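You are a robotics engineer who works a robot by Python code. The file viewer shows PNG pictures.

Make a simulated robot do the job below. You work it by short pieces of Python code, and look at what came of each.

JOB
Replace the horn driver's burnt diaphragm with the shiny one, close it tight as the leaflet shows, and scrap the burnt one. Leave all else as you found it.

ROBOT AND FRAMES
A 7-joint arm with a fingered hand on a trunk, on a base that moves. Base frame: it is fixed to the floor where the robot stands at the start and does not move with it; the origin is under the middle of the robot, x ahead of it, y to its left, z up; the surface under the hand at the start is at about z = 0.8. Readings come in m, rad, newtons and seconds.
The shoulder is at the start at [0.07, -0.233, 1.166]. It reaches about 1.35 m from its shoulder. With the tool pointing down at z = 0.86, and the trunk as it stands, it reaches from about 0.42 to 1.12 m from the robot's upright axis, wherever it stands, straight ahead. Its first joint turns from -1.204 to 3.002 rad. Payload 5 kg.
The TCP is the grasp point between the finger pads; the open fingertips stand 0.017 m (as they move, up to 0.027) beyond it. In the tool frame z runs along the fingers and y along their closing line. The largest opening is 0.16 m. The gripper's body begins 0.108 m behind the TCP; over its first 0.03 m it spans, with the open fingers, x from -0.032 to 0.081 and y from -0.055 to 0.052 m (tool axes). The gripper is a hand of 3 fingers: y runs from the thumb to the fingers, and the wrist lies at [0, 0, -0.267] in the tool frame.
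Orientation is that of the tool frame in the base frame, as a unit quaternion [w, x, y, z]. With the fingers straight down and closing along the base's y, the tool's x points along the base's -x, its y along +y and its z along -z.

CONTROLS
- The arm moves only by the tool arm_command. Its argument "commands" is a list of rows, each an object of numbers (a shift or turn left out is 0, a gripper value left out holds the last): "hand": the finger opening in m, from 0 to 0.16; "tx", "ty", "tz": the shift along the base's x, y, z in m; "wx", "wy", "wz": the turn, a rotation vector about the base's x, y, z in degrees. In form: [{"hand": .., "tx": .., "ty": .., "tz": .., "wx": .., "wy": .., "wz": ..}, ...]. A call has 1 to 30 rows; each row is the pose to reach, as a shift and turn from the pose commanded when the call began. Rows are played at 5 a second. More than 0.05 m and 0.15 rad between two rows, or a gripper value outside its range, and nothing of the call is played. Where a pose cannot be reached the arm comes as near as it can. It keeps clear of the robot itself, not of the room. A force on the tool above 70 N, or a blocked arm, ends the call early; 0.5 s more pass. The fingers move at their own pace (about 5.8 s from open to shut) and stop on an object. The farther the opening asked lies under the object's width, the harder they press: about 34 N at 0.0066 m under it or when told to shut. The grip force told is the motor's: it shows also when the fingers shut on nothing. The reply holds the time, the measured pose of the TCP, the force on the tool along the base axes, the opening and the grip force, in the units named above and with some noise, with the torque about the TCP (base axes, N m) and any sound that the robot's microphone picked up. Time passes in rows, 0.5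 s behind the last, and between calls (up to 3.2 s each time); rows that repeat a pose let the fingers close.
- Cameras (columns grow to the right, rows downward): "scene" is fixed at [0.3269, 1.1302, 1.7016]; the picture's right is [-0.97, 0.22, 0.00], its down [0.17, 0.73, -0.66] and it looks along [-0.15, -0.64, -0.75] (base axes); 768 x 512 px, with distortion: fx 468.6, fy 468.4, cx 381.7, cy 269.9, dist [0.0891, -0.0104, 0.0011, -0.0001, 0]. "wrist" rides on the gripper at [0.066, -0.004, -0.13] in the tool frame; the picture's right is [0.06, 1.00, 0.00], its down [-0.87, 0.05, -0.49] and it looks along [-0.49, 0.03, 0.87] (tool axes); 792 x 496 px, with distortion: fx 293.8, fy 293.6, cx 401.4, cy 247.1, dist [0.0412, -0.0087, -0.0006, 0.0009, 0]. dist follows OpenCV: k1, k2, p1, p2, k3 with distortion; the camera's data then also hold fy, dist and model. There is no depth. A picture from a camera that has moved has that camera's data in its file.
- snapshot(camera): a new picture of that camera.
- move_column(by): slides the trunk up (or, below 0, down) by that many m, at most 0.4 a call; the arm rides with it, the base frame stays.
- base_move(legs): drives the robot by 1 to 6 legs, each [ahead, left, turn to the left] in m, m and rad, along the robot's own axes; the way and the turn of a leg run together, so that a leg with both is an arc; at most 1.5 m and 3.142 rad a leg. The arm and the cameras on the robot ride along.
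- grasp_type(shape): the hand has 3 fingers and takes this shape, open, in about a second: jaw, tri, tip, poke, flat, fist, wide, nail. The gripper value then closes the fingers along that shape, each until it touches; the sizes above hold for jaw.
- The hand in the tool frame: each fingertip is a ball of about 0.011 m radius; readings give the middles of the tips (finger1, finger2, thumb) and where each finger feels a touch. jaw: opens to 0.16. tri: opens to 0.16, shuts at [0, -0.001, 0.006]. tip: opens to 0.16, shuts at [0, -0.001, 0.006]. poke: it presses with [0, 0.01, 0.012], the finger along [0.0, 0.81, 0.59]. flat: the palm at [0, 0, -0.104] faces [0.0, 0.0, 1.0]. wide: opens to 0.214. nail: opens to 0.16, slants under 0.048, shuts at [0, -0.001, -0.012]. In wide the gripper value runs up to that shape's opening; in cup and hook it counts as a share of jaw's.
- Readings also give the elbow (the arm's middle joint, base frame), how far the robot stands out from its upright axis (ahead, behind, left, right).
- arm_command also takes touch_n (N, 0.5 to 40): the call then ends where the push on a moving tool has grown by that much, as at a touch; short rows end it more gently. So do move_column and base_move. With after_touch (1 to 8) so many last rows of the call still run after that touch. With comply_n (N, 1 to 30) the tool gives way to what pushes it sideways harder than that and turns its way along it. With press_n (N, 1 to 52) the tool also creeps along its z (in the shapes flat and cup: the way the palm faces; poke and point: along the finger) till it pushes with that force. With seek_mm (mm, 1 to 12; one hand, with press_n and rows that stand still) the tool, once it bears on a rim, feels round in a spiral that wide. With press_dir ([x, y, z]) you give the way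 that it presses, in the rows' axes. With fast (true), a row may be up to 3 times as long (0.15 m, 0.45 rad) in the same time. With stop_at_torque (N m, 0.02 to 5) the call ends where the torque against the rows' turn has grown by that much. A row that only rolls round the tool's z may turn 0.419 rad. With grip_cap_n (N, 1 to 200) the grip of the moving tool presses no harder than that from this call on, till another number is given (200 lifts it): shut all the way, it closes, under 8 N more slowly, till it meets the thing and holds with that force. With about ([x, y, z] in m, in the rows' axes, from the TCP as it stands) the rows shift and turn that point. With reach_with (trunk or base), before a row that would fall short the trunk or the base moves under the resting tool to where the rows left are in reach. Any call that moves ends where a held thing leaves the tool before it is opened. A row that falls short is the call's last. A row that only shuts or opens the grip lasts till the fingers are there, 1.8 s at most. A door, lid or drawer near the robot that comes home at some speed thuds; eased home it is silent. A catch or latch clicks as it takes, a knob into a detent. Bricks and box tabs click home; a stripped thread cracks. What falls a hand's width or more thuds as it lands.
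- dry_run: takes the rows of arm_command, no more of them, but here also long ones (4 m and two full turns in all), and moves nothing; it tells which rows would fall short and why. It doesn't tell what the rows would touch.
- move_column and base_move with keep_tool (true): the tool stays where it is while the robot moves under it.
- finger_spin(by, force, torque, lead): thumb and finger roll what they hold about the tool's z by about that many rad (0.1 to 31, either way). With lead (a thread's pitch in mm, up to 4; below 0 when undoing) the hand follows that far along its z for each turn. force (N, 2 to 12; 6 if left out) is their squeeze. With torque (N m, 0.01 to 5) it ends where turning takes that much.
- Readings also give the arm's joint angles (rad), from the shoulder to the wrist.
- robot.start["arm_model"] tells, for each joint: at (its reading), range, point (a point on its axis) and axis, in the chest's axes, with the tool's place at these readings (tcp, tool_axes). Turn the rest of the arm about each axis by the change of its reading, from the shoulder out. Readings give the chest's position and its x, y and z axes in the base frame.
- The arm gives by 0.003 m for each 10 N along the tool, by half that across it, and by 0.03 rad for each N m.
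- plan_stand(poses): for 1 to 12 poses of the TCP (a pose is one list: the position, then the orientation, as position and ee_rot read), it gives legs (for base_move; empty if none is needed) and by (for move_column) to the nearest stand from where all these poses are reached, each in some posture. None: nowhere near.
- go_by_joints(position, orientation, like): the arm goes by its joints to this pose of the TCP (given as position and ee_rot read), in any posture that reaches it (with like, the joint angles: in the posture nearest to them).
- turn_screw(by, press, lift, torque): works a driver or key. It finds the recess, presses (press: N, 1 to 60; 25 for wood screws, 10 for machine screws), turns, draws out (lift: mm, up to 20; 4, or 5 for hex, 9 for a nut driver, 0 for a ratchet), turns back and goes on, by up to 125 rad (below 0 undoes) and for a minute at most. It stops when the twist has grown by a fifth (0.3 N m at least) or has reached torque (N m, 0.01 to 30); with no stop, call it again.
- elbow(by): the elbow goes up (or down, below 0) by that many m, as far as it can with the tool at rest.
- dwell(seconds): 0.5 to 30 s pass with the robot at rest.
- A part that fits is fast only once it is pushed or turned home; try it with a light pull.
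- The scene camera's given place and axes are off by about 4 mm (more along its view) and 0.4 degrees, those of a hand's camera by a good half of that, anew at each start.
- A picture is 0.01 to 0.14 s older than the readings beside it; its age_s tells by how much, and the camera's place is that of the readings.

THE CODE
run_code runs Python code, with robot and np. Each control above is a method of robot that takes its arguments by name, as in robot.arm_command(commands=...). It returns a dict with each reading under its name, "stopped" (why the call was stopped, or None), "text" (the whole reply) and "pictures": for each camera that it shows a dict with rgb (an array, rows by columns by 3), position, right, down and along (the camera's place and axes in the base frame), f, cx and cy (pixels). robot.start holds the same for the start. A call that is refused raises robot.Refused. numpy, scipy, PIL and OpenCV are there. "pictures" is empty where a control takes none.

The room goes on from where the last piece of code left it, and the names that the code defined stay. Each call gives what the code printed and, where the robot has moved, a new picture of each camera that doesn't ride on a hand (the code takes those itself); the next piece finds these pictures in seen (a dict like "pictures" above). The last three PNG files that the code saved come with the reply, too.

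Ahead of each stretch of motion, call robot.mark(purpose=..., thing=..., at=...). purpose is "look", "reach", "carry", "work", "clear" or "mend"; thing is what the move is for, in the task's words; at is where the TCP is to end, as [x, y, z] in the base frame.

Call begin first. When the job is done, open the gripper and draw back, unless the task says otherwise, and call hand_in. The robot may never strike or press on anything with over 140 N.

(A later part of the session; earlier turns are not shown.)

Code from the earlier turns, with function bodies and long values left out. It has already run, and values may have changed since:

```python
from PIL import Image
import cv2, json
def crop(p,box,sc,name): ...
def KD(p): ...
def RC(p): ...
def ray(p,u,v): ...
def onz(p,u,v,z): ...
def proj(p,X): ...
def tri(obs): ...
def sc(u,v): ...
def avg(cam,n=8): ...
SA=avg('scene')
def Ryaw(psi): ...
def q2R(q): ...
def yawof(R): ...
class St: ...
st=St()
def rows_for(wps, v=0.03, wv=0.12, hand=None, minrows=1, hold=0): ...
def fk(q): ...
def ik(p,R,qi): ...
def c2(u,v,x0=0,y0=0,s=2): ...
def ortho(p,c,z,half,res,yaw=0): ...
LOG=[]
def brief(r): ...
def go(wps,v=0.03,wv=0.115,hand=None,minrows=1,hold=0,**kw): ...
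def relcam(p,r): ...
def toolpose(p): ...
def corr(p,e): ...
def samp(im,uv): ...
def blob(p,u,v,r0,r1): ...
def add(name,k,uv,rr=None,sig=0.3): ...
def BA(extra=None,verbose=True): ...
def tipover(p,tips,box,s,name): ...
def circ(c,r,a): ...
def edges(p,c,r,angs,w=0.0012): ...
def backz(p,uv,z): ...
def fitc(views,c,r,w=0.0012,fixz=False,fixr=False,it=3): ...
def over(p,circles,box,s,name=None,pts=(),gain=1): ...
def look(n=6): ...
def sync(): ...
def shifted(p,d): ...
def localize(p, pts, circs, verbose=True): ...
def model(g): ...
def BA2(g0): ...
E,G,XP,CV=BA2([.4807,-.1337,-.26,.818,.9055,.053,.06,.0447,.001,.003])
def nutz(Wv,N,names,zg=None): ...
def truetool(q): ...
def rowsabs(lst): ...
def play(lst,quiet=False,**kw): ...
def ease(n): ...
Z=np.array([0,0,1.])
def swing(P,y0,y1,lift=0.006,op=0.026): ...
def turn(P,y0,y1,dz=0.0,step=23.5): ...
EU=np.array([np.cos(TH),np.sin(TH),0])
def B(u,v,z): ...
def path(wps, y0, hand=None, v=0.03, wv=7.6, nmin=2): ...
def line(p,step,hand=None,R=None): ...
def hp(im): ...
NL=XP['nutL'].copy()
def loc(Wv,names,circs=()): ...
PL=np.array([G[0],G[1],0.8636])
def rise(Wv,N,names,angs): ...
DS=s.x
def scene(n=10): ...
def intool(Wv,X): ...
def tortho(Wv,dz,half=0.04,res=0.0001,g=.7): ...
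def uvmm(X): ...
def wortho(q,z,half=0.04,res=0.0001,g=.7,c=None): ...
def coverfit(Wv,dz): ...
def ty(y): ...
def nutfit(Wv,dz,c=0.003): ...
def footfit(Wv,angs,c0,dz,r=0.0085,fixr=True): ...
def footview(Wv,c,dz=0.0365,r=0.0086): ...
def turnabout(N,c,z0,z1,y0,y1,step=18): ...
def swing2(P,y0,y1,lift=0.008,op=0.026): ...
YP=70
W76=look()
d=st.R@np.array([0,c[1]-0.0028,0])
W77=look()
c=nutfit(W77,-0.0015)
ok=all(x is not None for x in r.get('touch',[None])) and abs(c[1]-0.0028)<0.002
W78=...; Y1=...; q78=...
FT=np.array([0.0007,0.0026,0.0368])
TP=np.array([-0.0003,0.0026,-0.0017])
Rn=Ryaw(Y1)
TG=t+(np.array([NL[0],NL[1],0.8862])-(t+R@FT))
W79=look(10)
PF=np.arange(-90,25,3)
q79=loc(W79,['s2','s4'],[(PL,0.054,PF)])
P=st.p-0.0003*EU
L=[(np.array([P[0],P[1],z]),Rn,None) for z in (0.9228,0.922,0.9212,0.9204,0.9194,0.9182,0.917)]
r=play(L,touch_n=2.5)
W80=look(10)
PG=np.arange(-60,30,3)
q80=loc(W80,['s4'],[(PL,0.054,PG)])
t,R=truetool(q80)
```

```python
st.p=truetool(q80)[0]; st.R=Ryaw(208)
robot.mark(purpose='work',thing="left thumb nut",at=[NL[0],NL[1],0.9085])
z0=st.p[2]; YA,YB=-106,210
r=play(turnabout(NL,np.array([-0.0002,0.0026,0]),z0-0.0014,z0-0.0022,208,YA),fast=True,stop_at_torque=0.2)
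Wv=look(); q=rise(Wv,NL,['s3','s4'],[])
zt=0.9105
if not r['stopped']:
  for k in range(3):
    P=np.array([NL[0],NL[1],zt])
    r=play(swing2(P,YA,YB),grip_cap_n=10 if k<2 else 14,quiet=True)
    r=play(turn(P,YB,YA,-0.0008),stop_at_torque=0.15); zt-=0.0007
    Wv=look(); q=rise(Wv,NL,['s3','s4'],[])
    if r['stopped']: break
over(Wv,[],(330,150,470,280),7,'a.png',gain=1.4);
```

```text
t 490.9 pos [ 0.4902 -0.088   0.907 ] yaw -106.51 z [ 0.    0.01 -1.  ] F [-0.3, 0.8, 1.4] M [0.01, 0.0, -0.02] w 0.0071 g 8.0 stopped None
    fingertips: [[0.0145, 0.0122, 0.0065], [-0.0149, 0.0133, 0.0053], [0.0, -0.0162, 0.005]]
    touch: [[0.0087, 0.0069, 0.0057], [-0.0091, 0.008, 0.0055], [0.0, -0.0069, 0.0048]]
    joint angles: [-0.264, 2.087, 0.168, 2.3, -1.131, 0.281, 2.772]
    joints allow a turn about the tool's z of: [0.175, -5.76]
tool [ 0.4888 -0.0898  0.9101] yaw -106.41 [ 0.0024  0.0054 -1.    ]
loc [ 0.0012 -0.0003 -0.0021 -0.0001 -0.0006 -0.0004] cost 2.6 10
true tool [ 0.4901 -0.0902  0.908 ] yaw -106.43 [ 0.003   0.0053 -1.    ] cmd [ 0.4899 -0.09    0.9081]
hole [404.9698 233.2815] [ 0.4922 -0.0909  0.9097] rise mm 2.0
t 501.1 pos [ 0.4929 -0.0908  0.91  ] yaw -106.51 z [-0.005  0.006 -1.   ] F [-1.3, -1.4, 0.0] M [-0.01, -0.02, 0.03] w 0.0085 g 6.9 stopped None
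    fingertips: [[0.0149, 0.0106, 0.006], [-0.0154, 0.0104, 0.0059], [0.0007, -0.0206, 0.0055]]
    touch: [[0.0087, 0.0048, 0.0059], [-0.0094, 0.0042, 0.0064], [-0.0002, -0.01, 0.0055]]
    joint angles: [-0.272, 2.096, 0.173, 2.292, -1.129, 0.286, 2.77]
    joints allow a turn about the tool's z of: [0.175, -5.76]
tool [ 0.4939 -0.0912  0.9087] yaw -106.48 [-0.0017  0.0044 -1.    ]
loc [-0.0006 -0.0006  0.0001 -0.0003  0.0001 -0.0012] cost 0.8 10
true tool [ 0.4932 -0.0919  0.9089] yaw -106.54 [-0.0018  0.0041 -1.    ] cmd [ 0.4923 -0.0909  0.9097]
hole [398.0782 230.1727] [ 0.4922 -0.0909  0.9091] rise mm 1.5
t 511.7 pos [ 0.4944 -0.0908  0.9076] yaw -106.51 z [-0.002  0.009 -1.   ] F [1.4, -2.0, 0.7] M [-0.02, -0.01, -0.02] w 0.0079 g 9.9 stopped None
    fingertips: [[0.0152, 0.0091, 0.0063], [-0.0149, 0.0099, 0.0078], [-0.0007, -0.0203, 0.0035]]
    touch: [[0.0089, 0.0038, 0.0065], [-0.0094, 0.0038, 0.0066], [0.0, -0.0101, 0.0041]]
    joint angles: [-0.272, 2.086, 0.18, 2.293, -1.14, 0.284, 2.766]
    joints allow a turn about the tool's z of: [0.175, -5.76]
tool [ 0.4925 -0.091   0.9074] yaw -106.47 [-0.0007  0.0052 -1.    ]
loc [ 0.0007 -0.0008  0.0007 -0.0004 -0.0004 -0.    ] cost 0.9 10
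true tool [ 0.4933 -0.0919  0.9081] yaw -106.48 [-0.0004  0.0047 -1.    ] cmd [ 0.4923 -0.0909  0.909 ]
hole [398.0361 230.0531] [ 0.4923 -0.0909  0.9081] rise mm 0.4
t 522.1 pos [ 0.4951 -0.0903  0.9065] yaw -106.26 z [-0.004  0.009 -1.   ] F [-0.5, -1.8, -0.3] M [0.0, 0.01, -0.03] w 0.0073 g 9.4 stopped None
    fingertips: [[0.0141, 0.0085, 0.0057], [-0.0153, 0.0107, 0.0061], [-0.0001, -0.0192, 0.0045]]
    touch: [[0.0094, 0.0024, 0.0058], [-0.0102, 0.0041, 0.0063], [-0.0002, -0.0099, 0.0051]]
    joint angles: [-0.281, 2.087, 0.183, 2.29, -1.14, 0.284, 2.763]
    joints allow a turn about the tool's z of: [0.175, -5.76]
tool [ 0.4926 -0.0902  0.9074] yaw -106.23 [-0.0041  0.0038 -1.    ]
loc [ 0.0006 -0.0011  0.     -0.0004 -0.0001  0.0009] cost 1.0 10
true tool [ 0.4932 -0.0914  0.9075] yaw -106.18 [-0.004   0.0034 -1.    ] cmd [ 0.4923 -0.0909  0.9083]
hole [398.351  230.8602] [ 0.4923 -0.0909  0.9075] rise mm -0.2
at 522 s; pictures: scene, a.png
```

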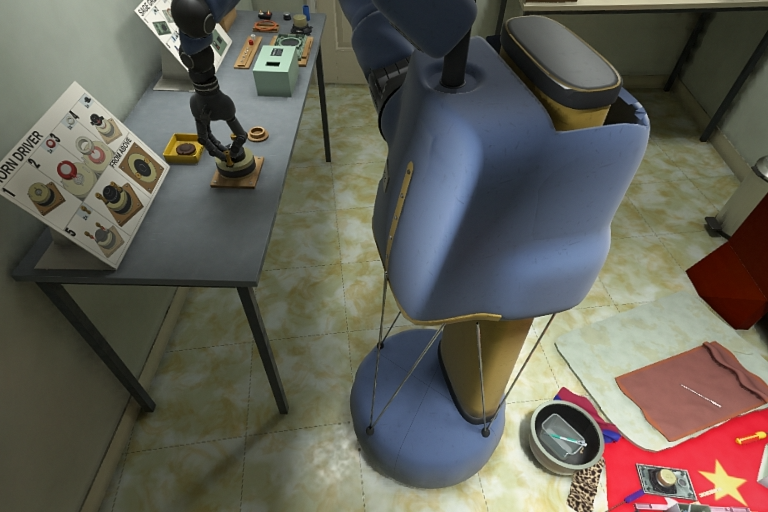

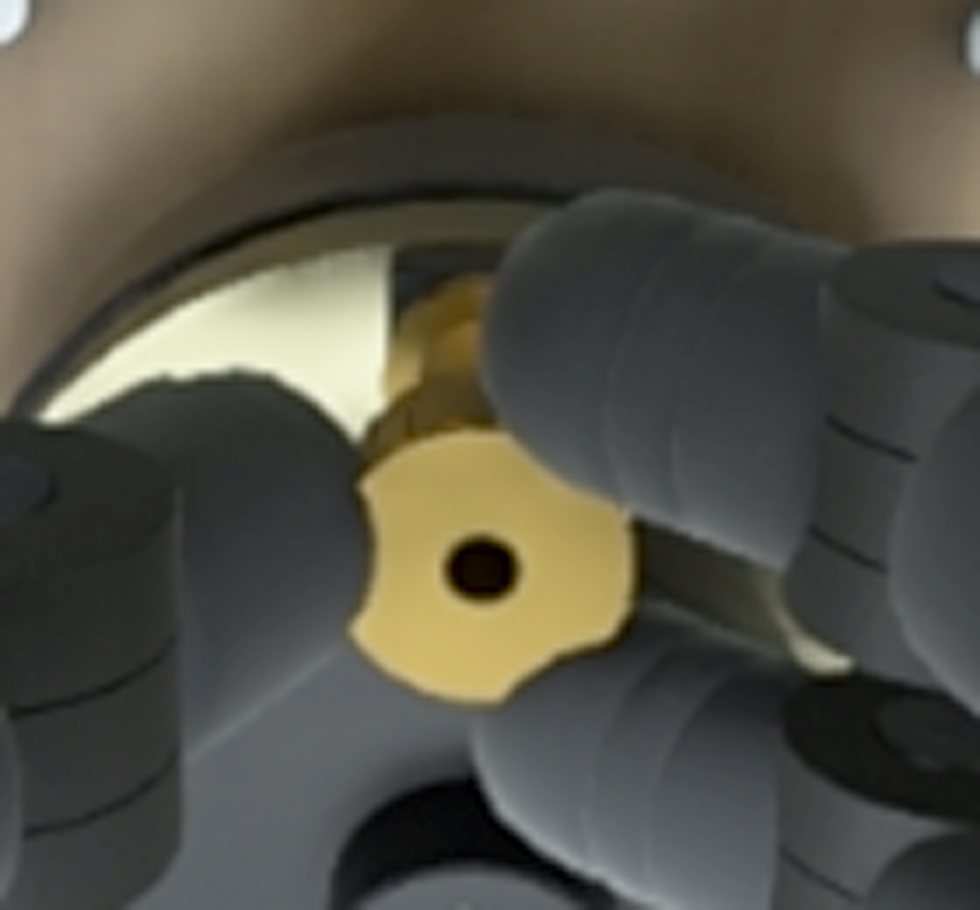

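```python
st.p=st.p+np.array([0.0005,-0.0003,0])
P=np.array([NL[0],NL[1],0.9088])
r=play(swing2(P,YA,YB),grip_cap_n=16,quiet=True)
r=play(turn(P,YB,YA,-0.0006,step=11.5),stop_at_torque=0.1)
W81=look(); crop(W81,(0,0,792,496),2,'a.png')
```

```text
t 534.5 pos [ 0.4927 -0.0897  0.9063] yaw -66.33 z [-0.006 -0.001 -1.   ] F [-2.0, -2.7, 0.9] M [0.03, 0.01, 0.09] w 0.0078 g 15.6 stopped stopped in row 26: the torque grew by the amount asked; the commanded pose is now the measured one
    fingertips: [[0.0144, 0.0101, 0.0062], [-0.0151, 0.0114, 0.0057], [0.0, -0.0177, 0.0038]]
    touch: [[0.0087, 0.0061, 0.006], [-0.0094, 0.0058, 0.0064], [0.0013, -0.009, 0.0044]]
    joint angles: [-0.272, 2.115, 0.154, 2.295, -1.108, 0.284, 2.072]
    joints allow a turn about the tool's z of: [0.873, -5.061]
    stopped in row 26: the torque grew by the amount asked; the commanded pose is now the measured one
tool [ 0.4921 -0.0915  0.9062] yaw -66.35 [-0.0036 -0.0005 -1.    ]
at 534 s; pictures: scene, a.png
```

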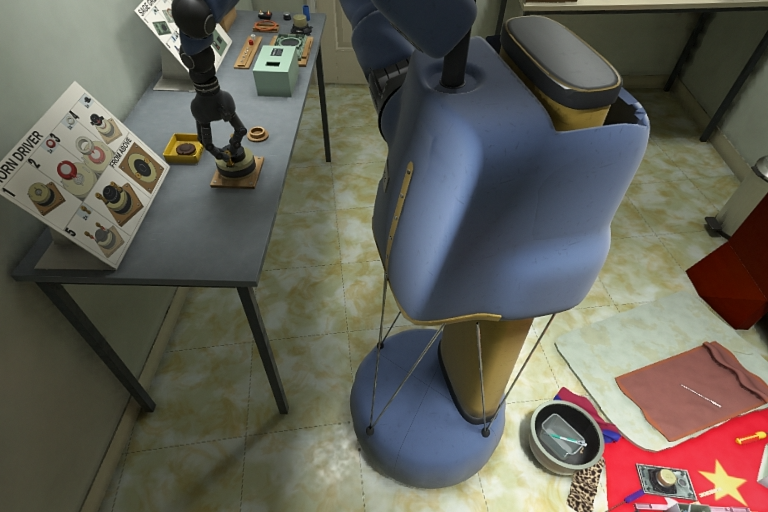

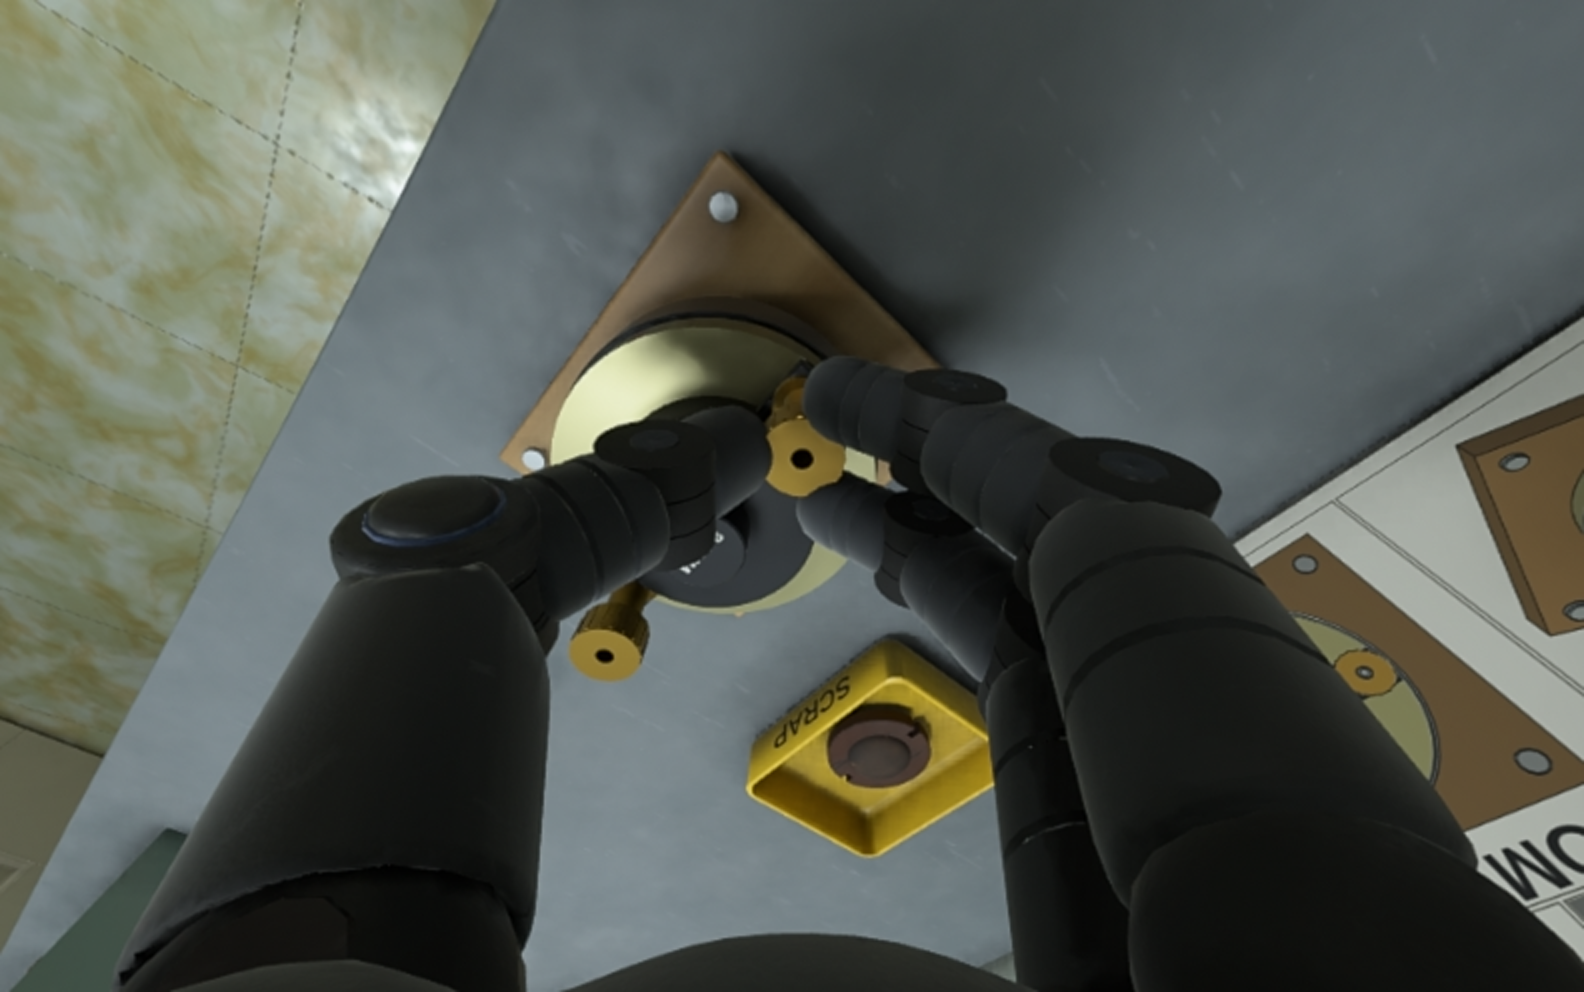

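```python
y=-66.3; st.p=np.array([NL[0],NL[1],0.9075]); st.R=Ryaw(y); P=st.p.copy()
r=play([(P,Ryaw(y),0.0)]+[(P,Ryaw(y-a),0.0) for a in np.arange(2,25,2)],grip_cap_n=26,stop_at_torque=0.2)
W82=look(); Image.fromarray(np.hstack([over(Wv,[],(350,160,450,270),7,gain=1.5) for Wv in (W81,W82)])).save('a.png')
```

```text
t 538.9 pos [ 0.4922 -0.0921  0.9056] yaw -86.68 z [-0.004  0.007 -1.   ] F [-1.2, -0.8, 1.6] M [0.01, 0.01, 0.24] w 0.0081 g 25.5 stopped stopped in row 13: the torque grew by the amount asked; the commanded pose is now the measured one
    fingertips: [[0.0155, 0.0106, 0.0044], [-0.0158, 0.009, 0.0053], [-0.0002, -0.017, 0.004]]
    touch: [[0.0085, 0.0072, 0.0056], [-0.0082, 0.0065, 0.0044], [0.0006, -0.009, 0.0037]]
    joint angles: [-0.269, 2.096, 0.161, 2.295, -1.124, 0.283, 2.421]
    joints allow a turn about the tool's z of: [0.524, -5.411]
    stopped in row 13: the torque grew by the amount asked; the commanded pose is now the measured one
tool [ 0.4914 -0.0927  0.9064] yaw -86.71 [-0.0028  0.0057 -1.    ]
at 539 s; pictures: scene, a.png
```

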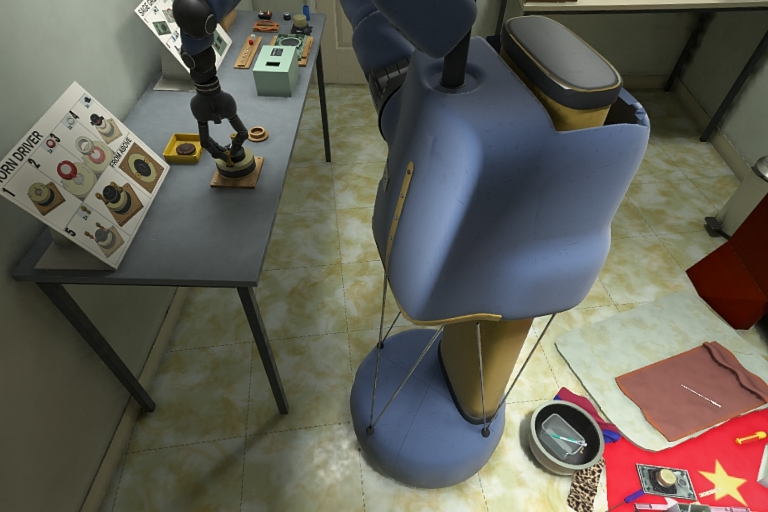

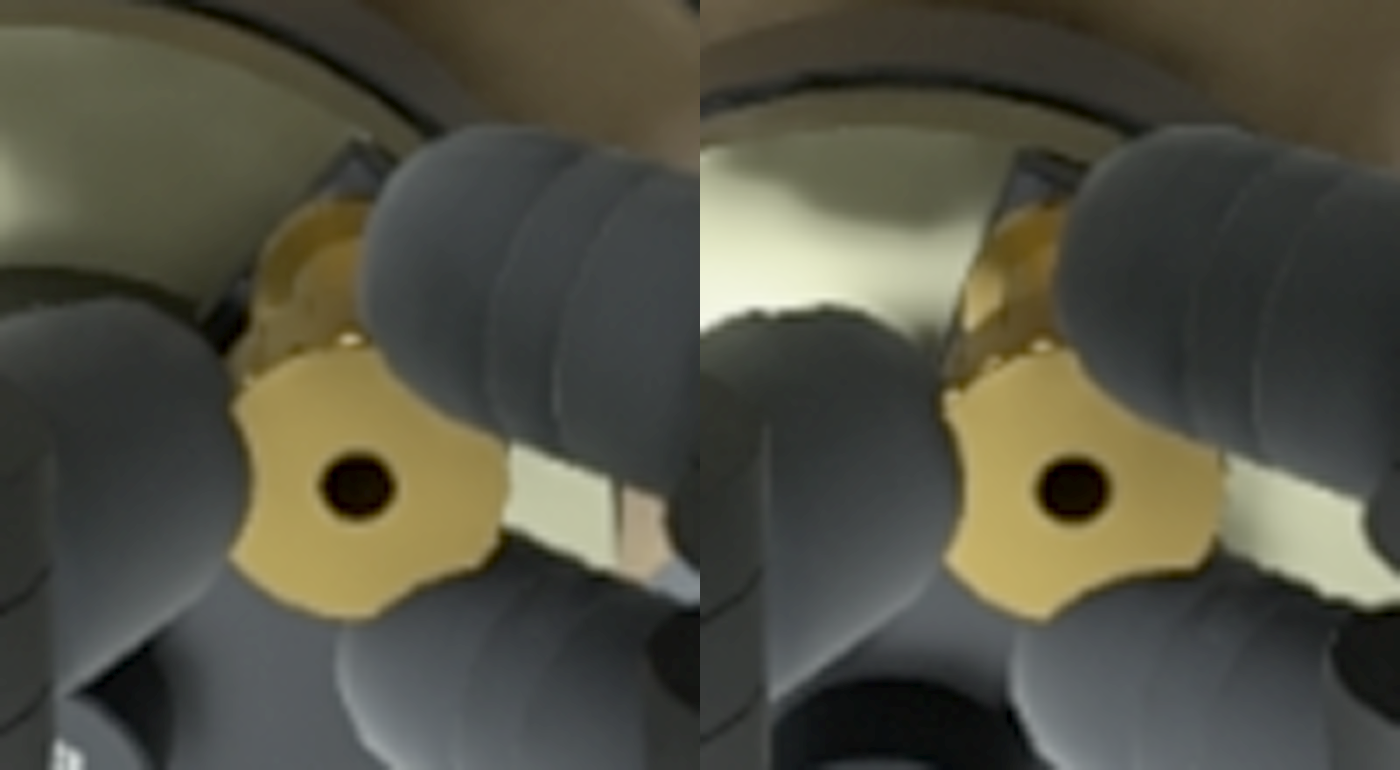

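```python
y=-86.7; st.p=np.array([NL[0],NL[1]-0.0005,0.907]); st.R=Ryaw(y); P=st.p.copy()
END=B(0.0,0.03,1.01)
robot.mark(purpose='clear',thing="horn driver",at=END.tolist())
r=play([(P,st.R,0.025),(P+0.007*Z,st.R,0.025),(P+0.018*Z,st.R,0.025)]+[(P+0.018*Z+(END-P-0.018*Z)*s,st.R,0.08) for s in (0.16,0.34,0.52,0.68,0.82,0.93,1.0)])
W83=look(10); crop(W83,(0,0,792,496),2,'a.png')
S4=avg('scene',12)
Image.fromarray(np.hstack([over(SA,[],(208,125,268,192),13,gain=1.3),over(S4,[],(208,125,268,192),13,gain=1.3)])).save('b.png')
Image.fromarray(np.hstack([over(SA,[],(0,0,340,300),2.3),over(S4,[],(0,0,340,300),2.3)])).save('c.png')
for n in ('nutR','nutL'):
    u,v=proj(shifted(SA,DS),XP[n])[0]; x0,y0=int(u)-5,int(v)-4
    a=SA['rgb'][y0:y0+10,x0:x0+11].mean(2).astype(np.float32); b=S4['rgb'][y0:y0+10,x0:x0+11].mean(2).astype(np.float32)
    print(n,cv2.findTransformECC(a,b,np.eye(2,3,dtype=np.float32),cv2.MOTION_TRANSLATION,(3,100,1e-6),None,1))
print([ (x['t'],l) for x in LOG for l in x['text'].split('\n') if any(k in l.lower() for k in ('sound','crack','thud','click','heard'))])
```

```text
t 542.0 pos [ 0.4874 -0.1037  1.0092] yaw -87.08 z [-0.003  0.006 -1.   ] F [-0.3, 0.6, -0.6] M [0.01, -0.02, 0.0] w 0.0799 g 0.1 stopped None
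    fingertips: [[0.0154, 0.0503, 0.0063], [-0.0151, 0.0495, 0.0059], [0.0004, -0.0527, 0.0046]]
    joint angles: [-0.08, 2.147, 0.162, 2.255, -1.229, 0.475, 2.365]
    joints allow a turn about the tool's z of: [0.524, -5.411]
tool [ 0.4881 -0.1051  1.0099] yaw -87.10 [-0.0027  0.0035 -1.    ]
nutR (0.9595250476463402, array([[ 1.   ,  0.   , -0.118],
       [ 0.   ,  1.   ,  0.258]], dtype=float32))
nutL (0.9906160925872414, array([[ 1.    ,  0.    , -0.0469],
       [ 0.    ,  1.    ,  0.0227]], dtype=float32))
[]
at 542 s; pictures: scene, a.png, b.png, c.png
```

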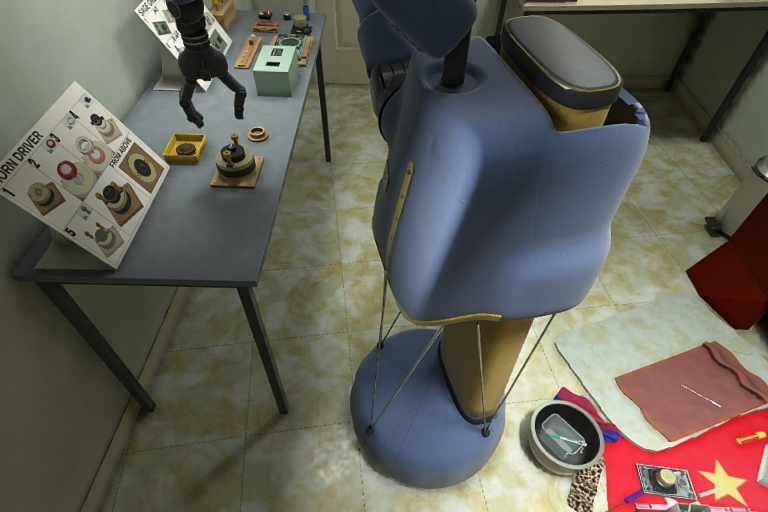

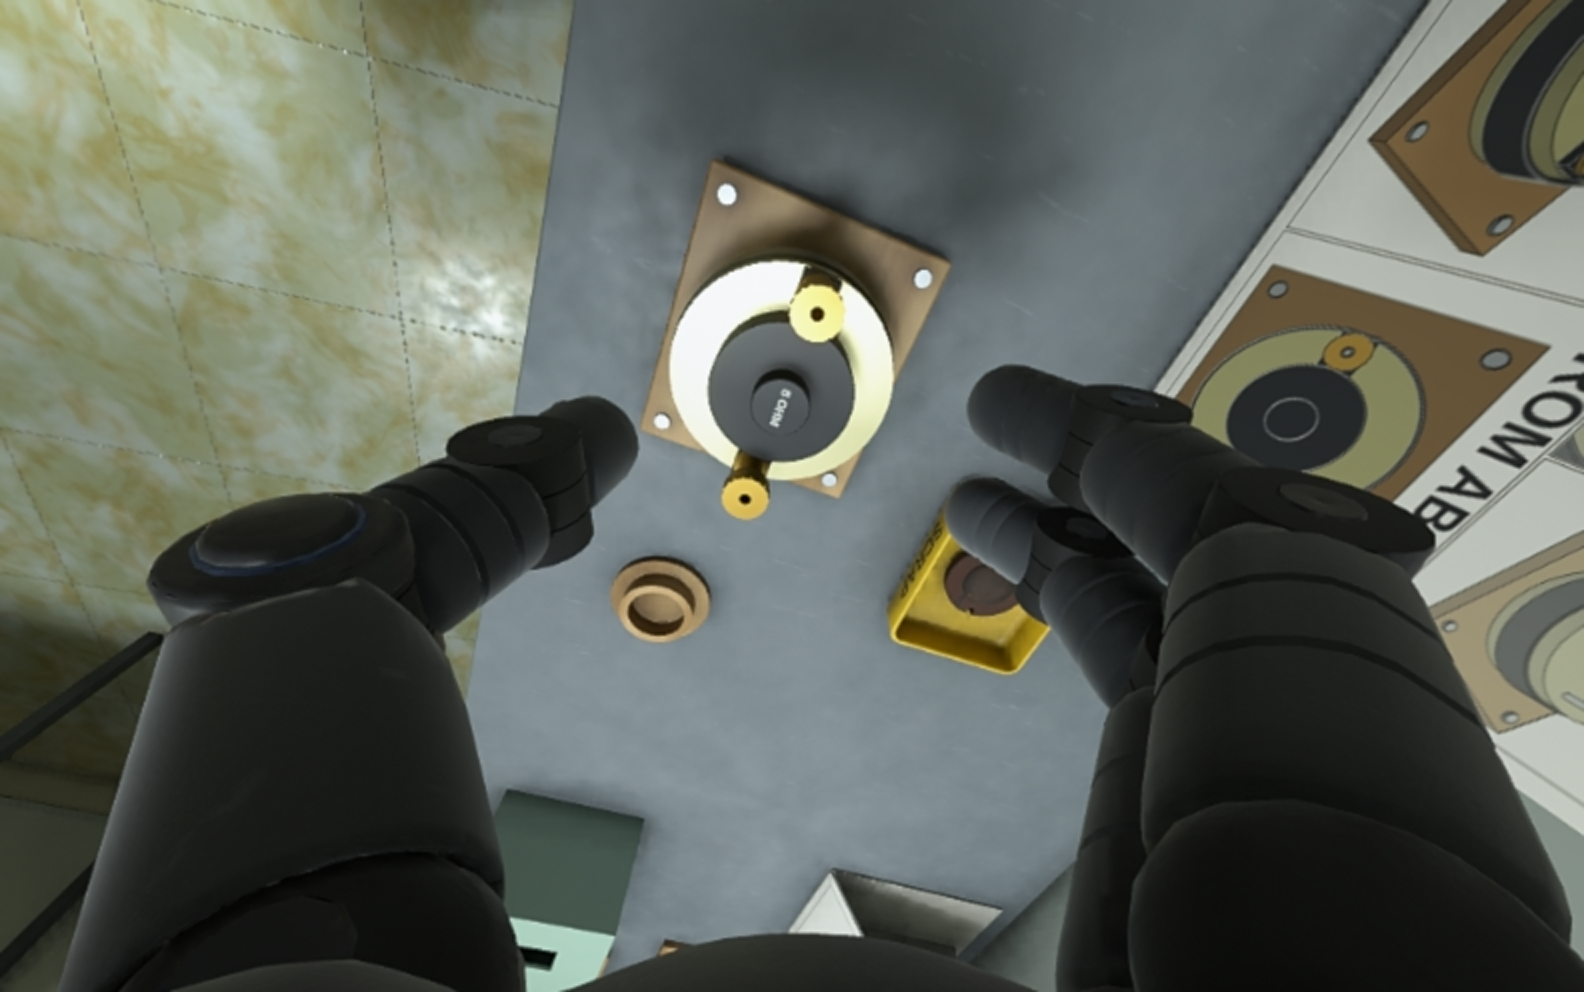

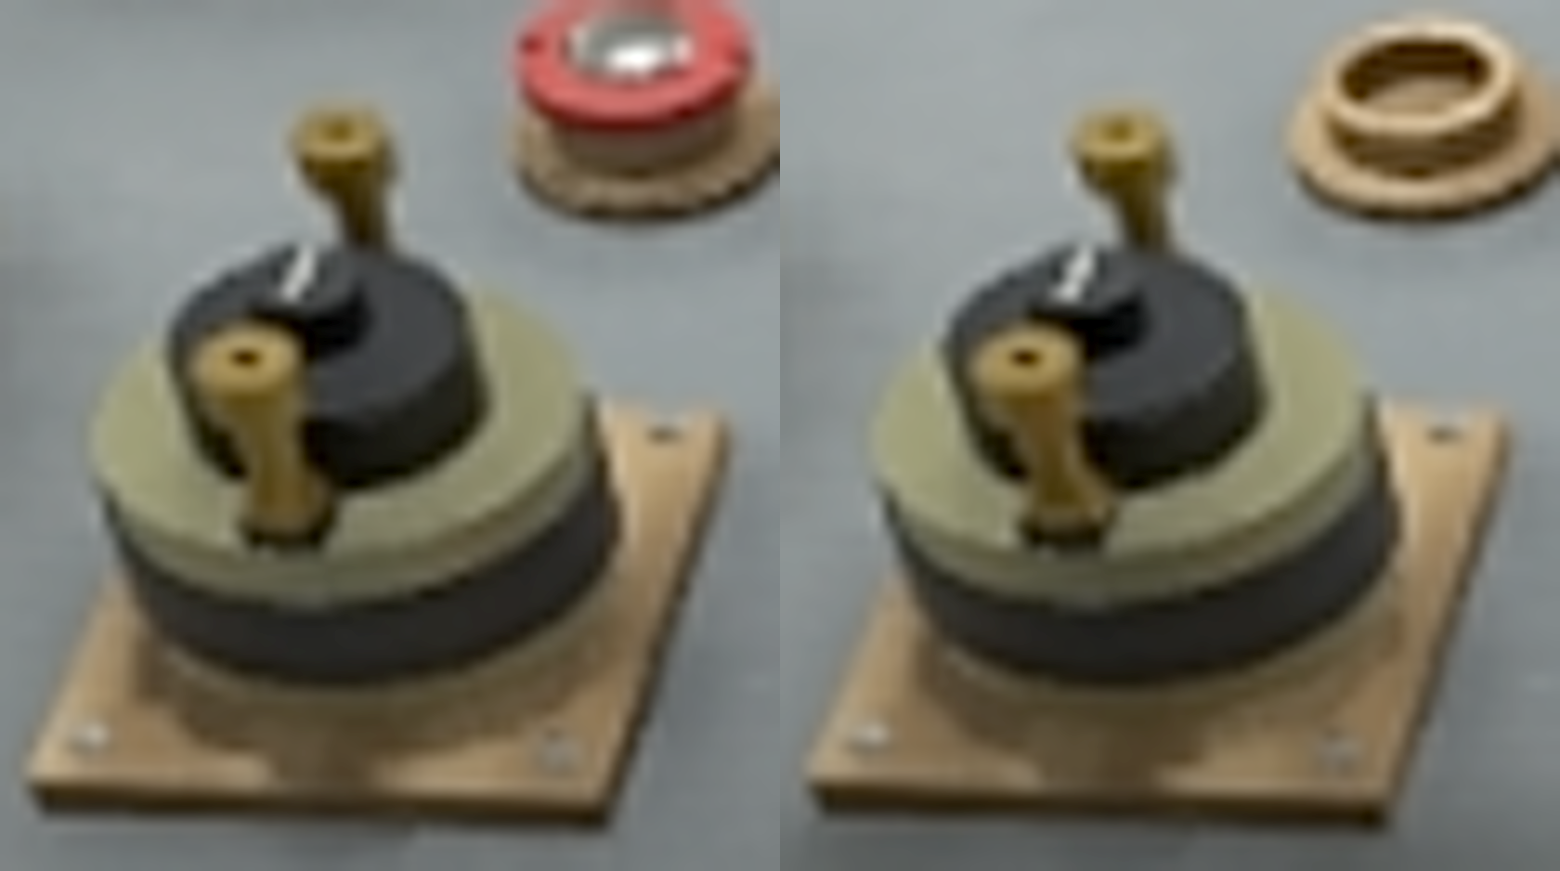

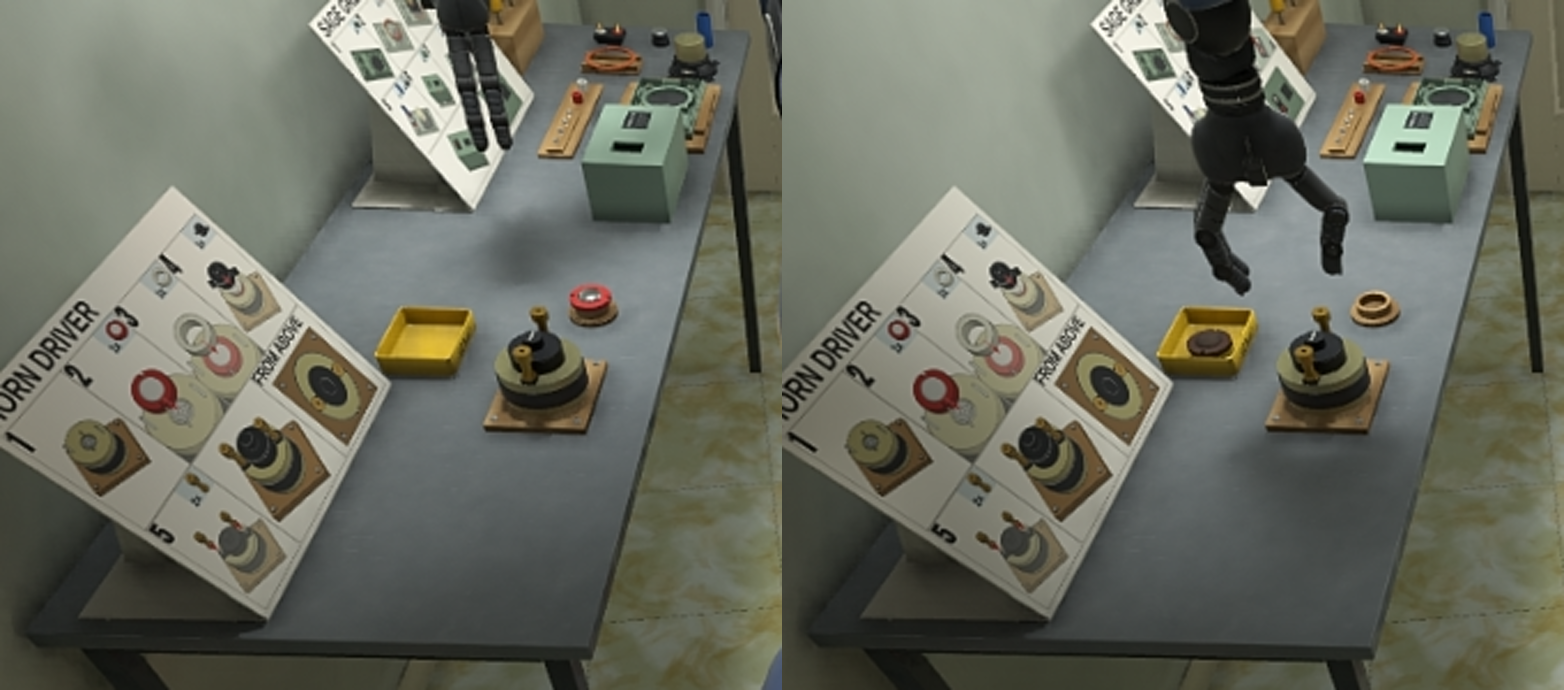

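Request:
hand_in()

```text
Handed in.
```

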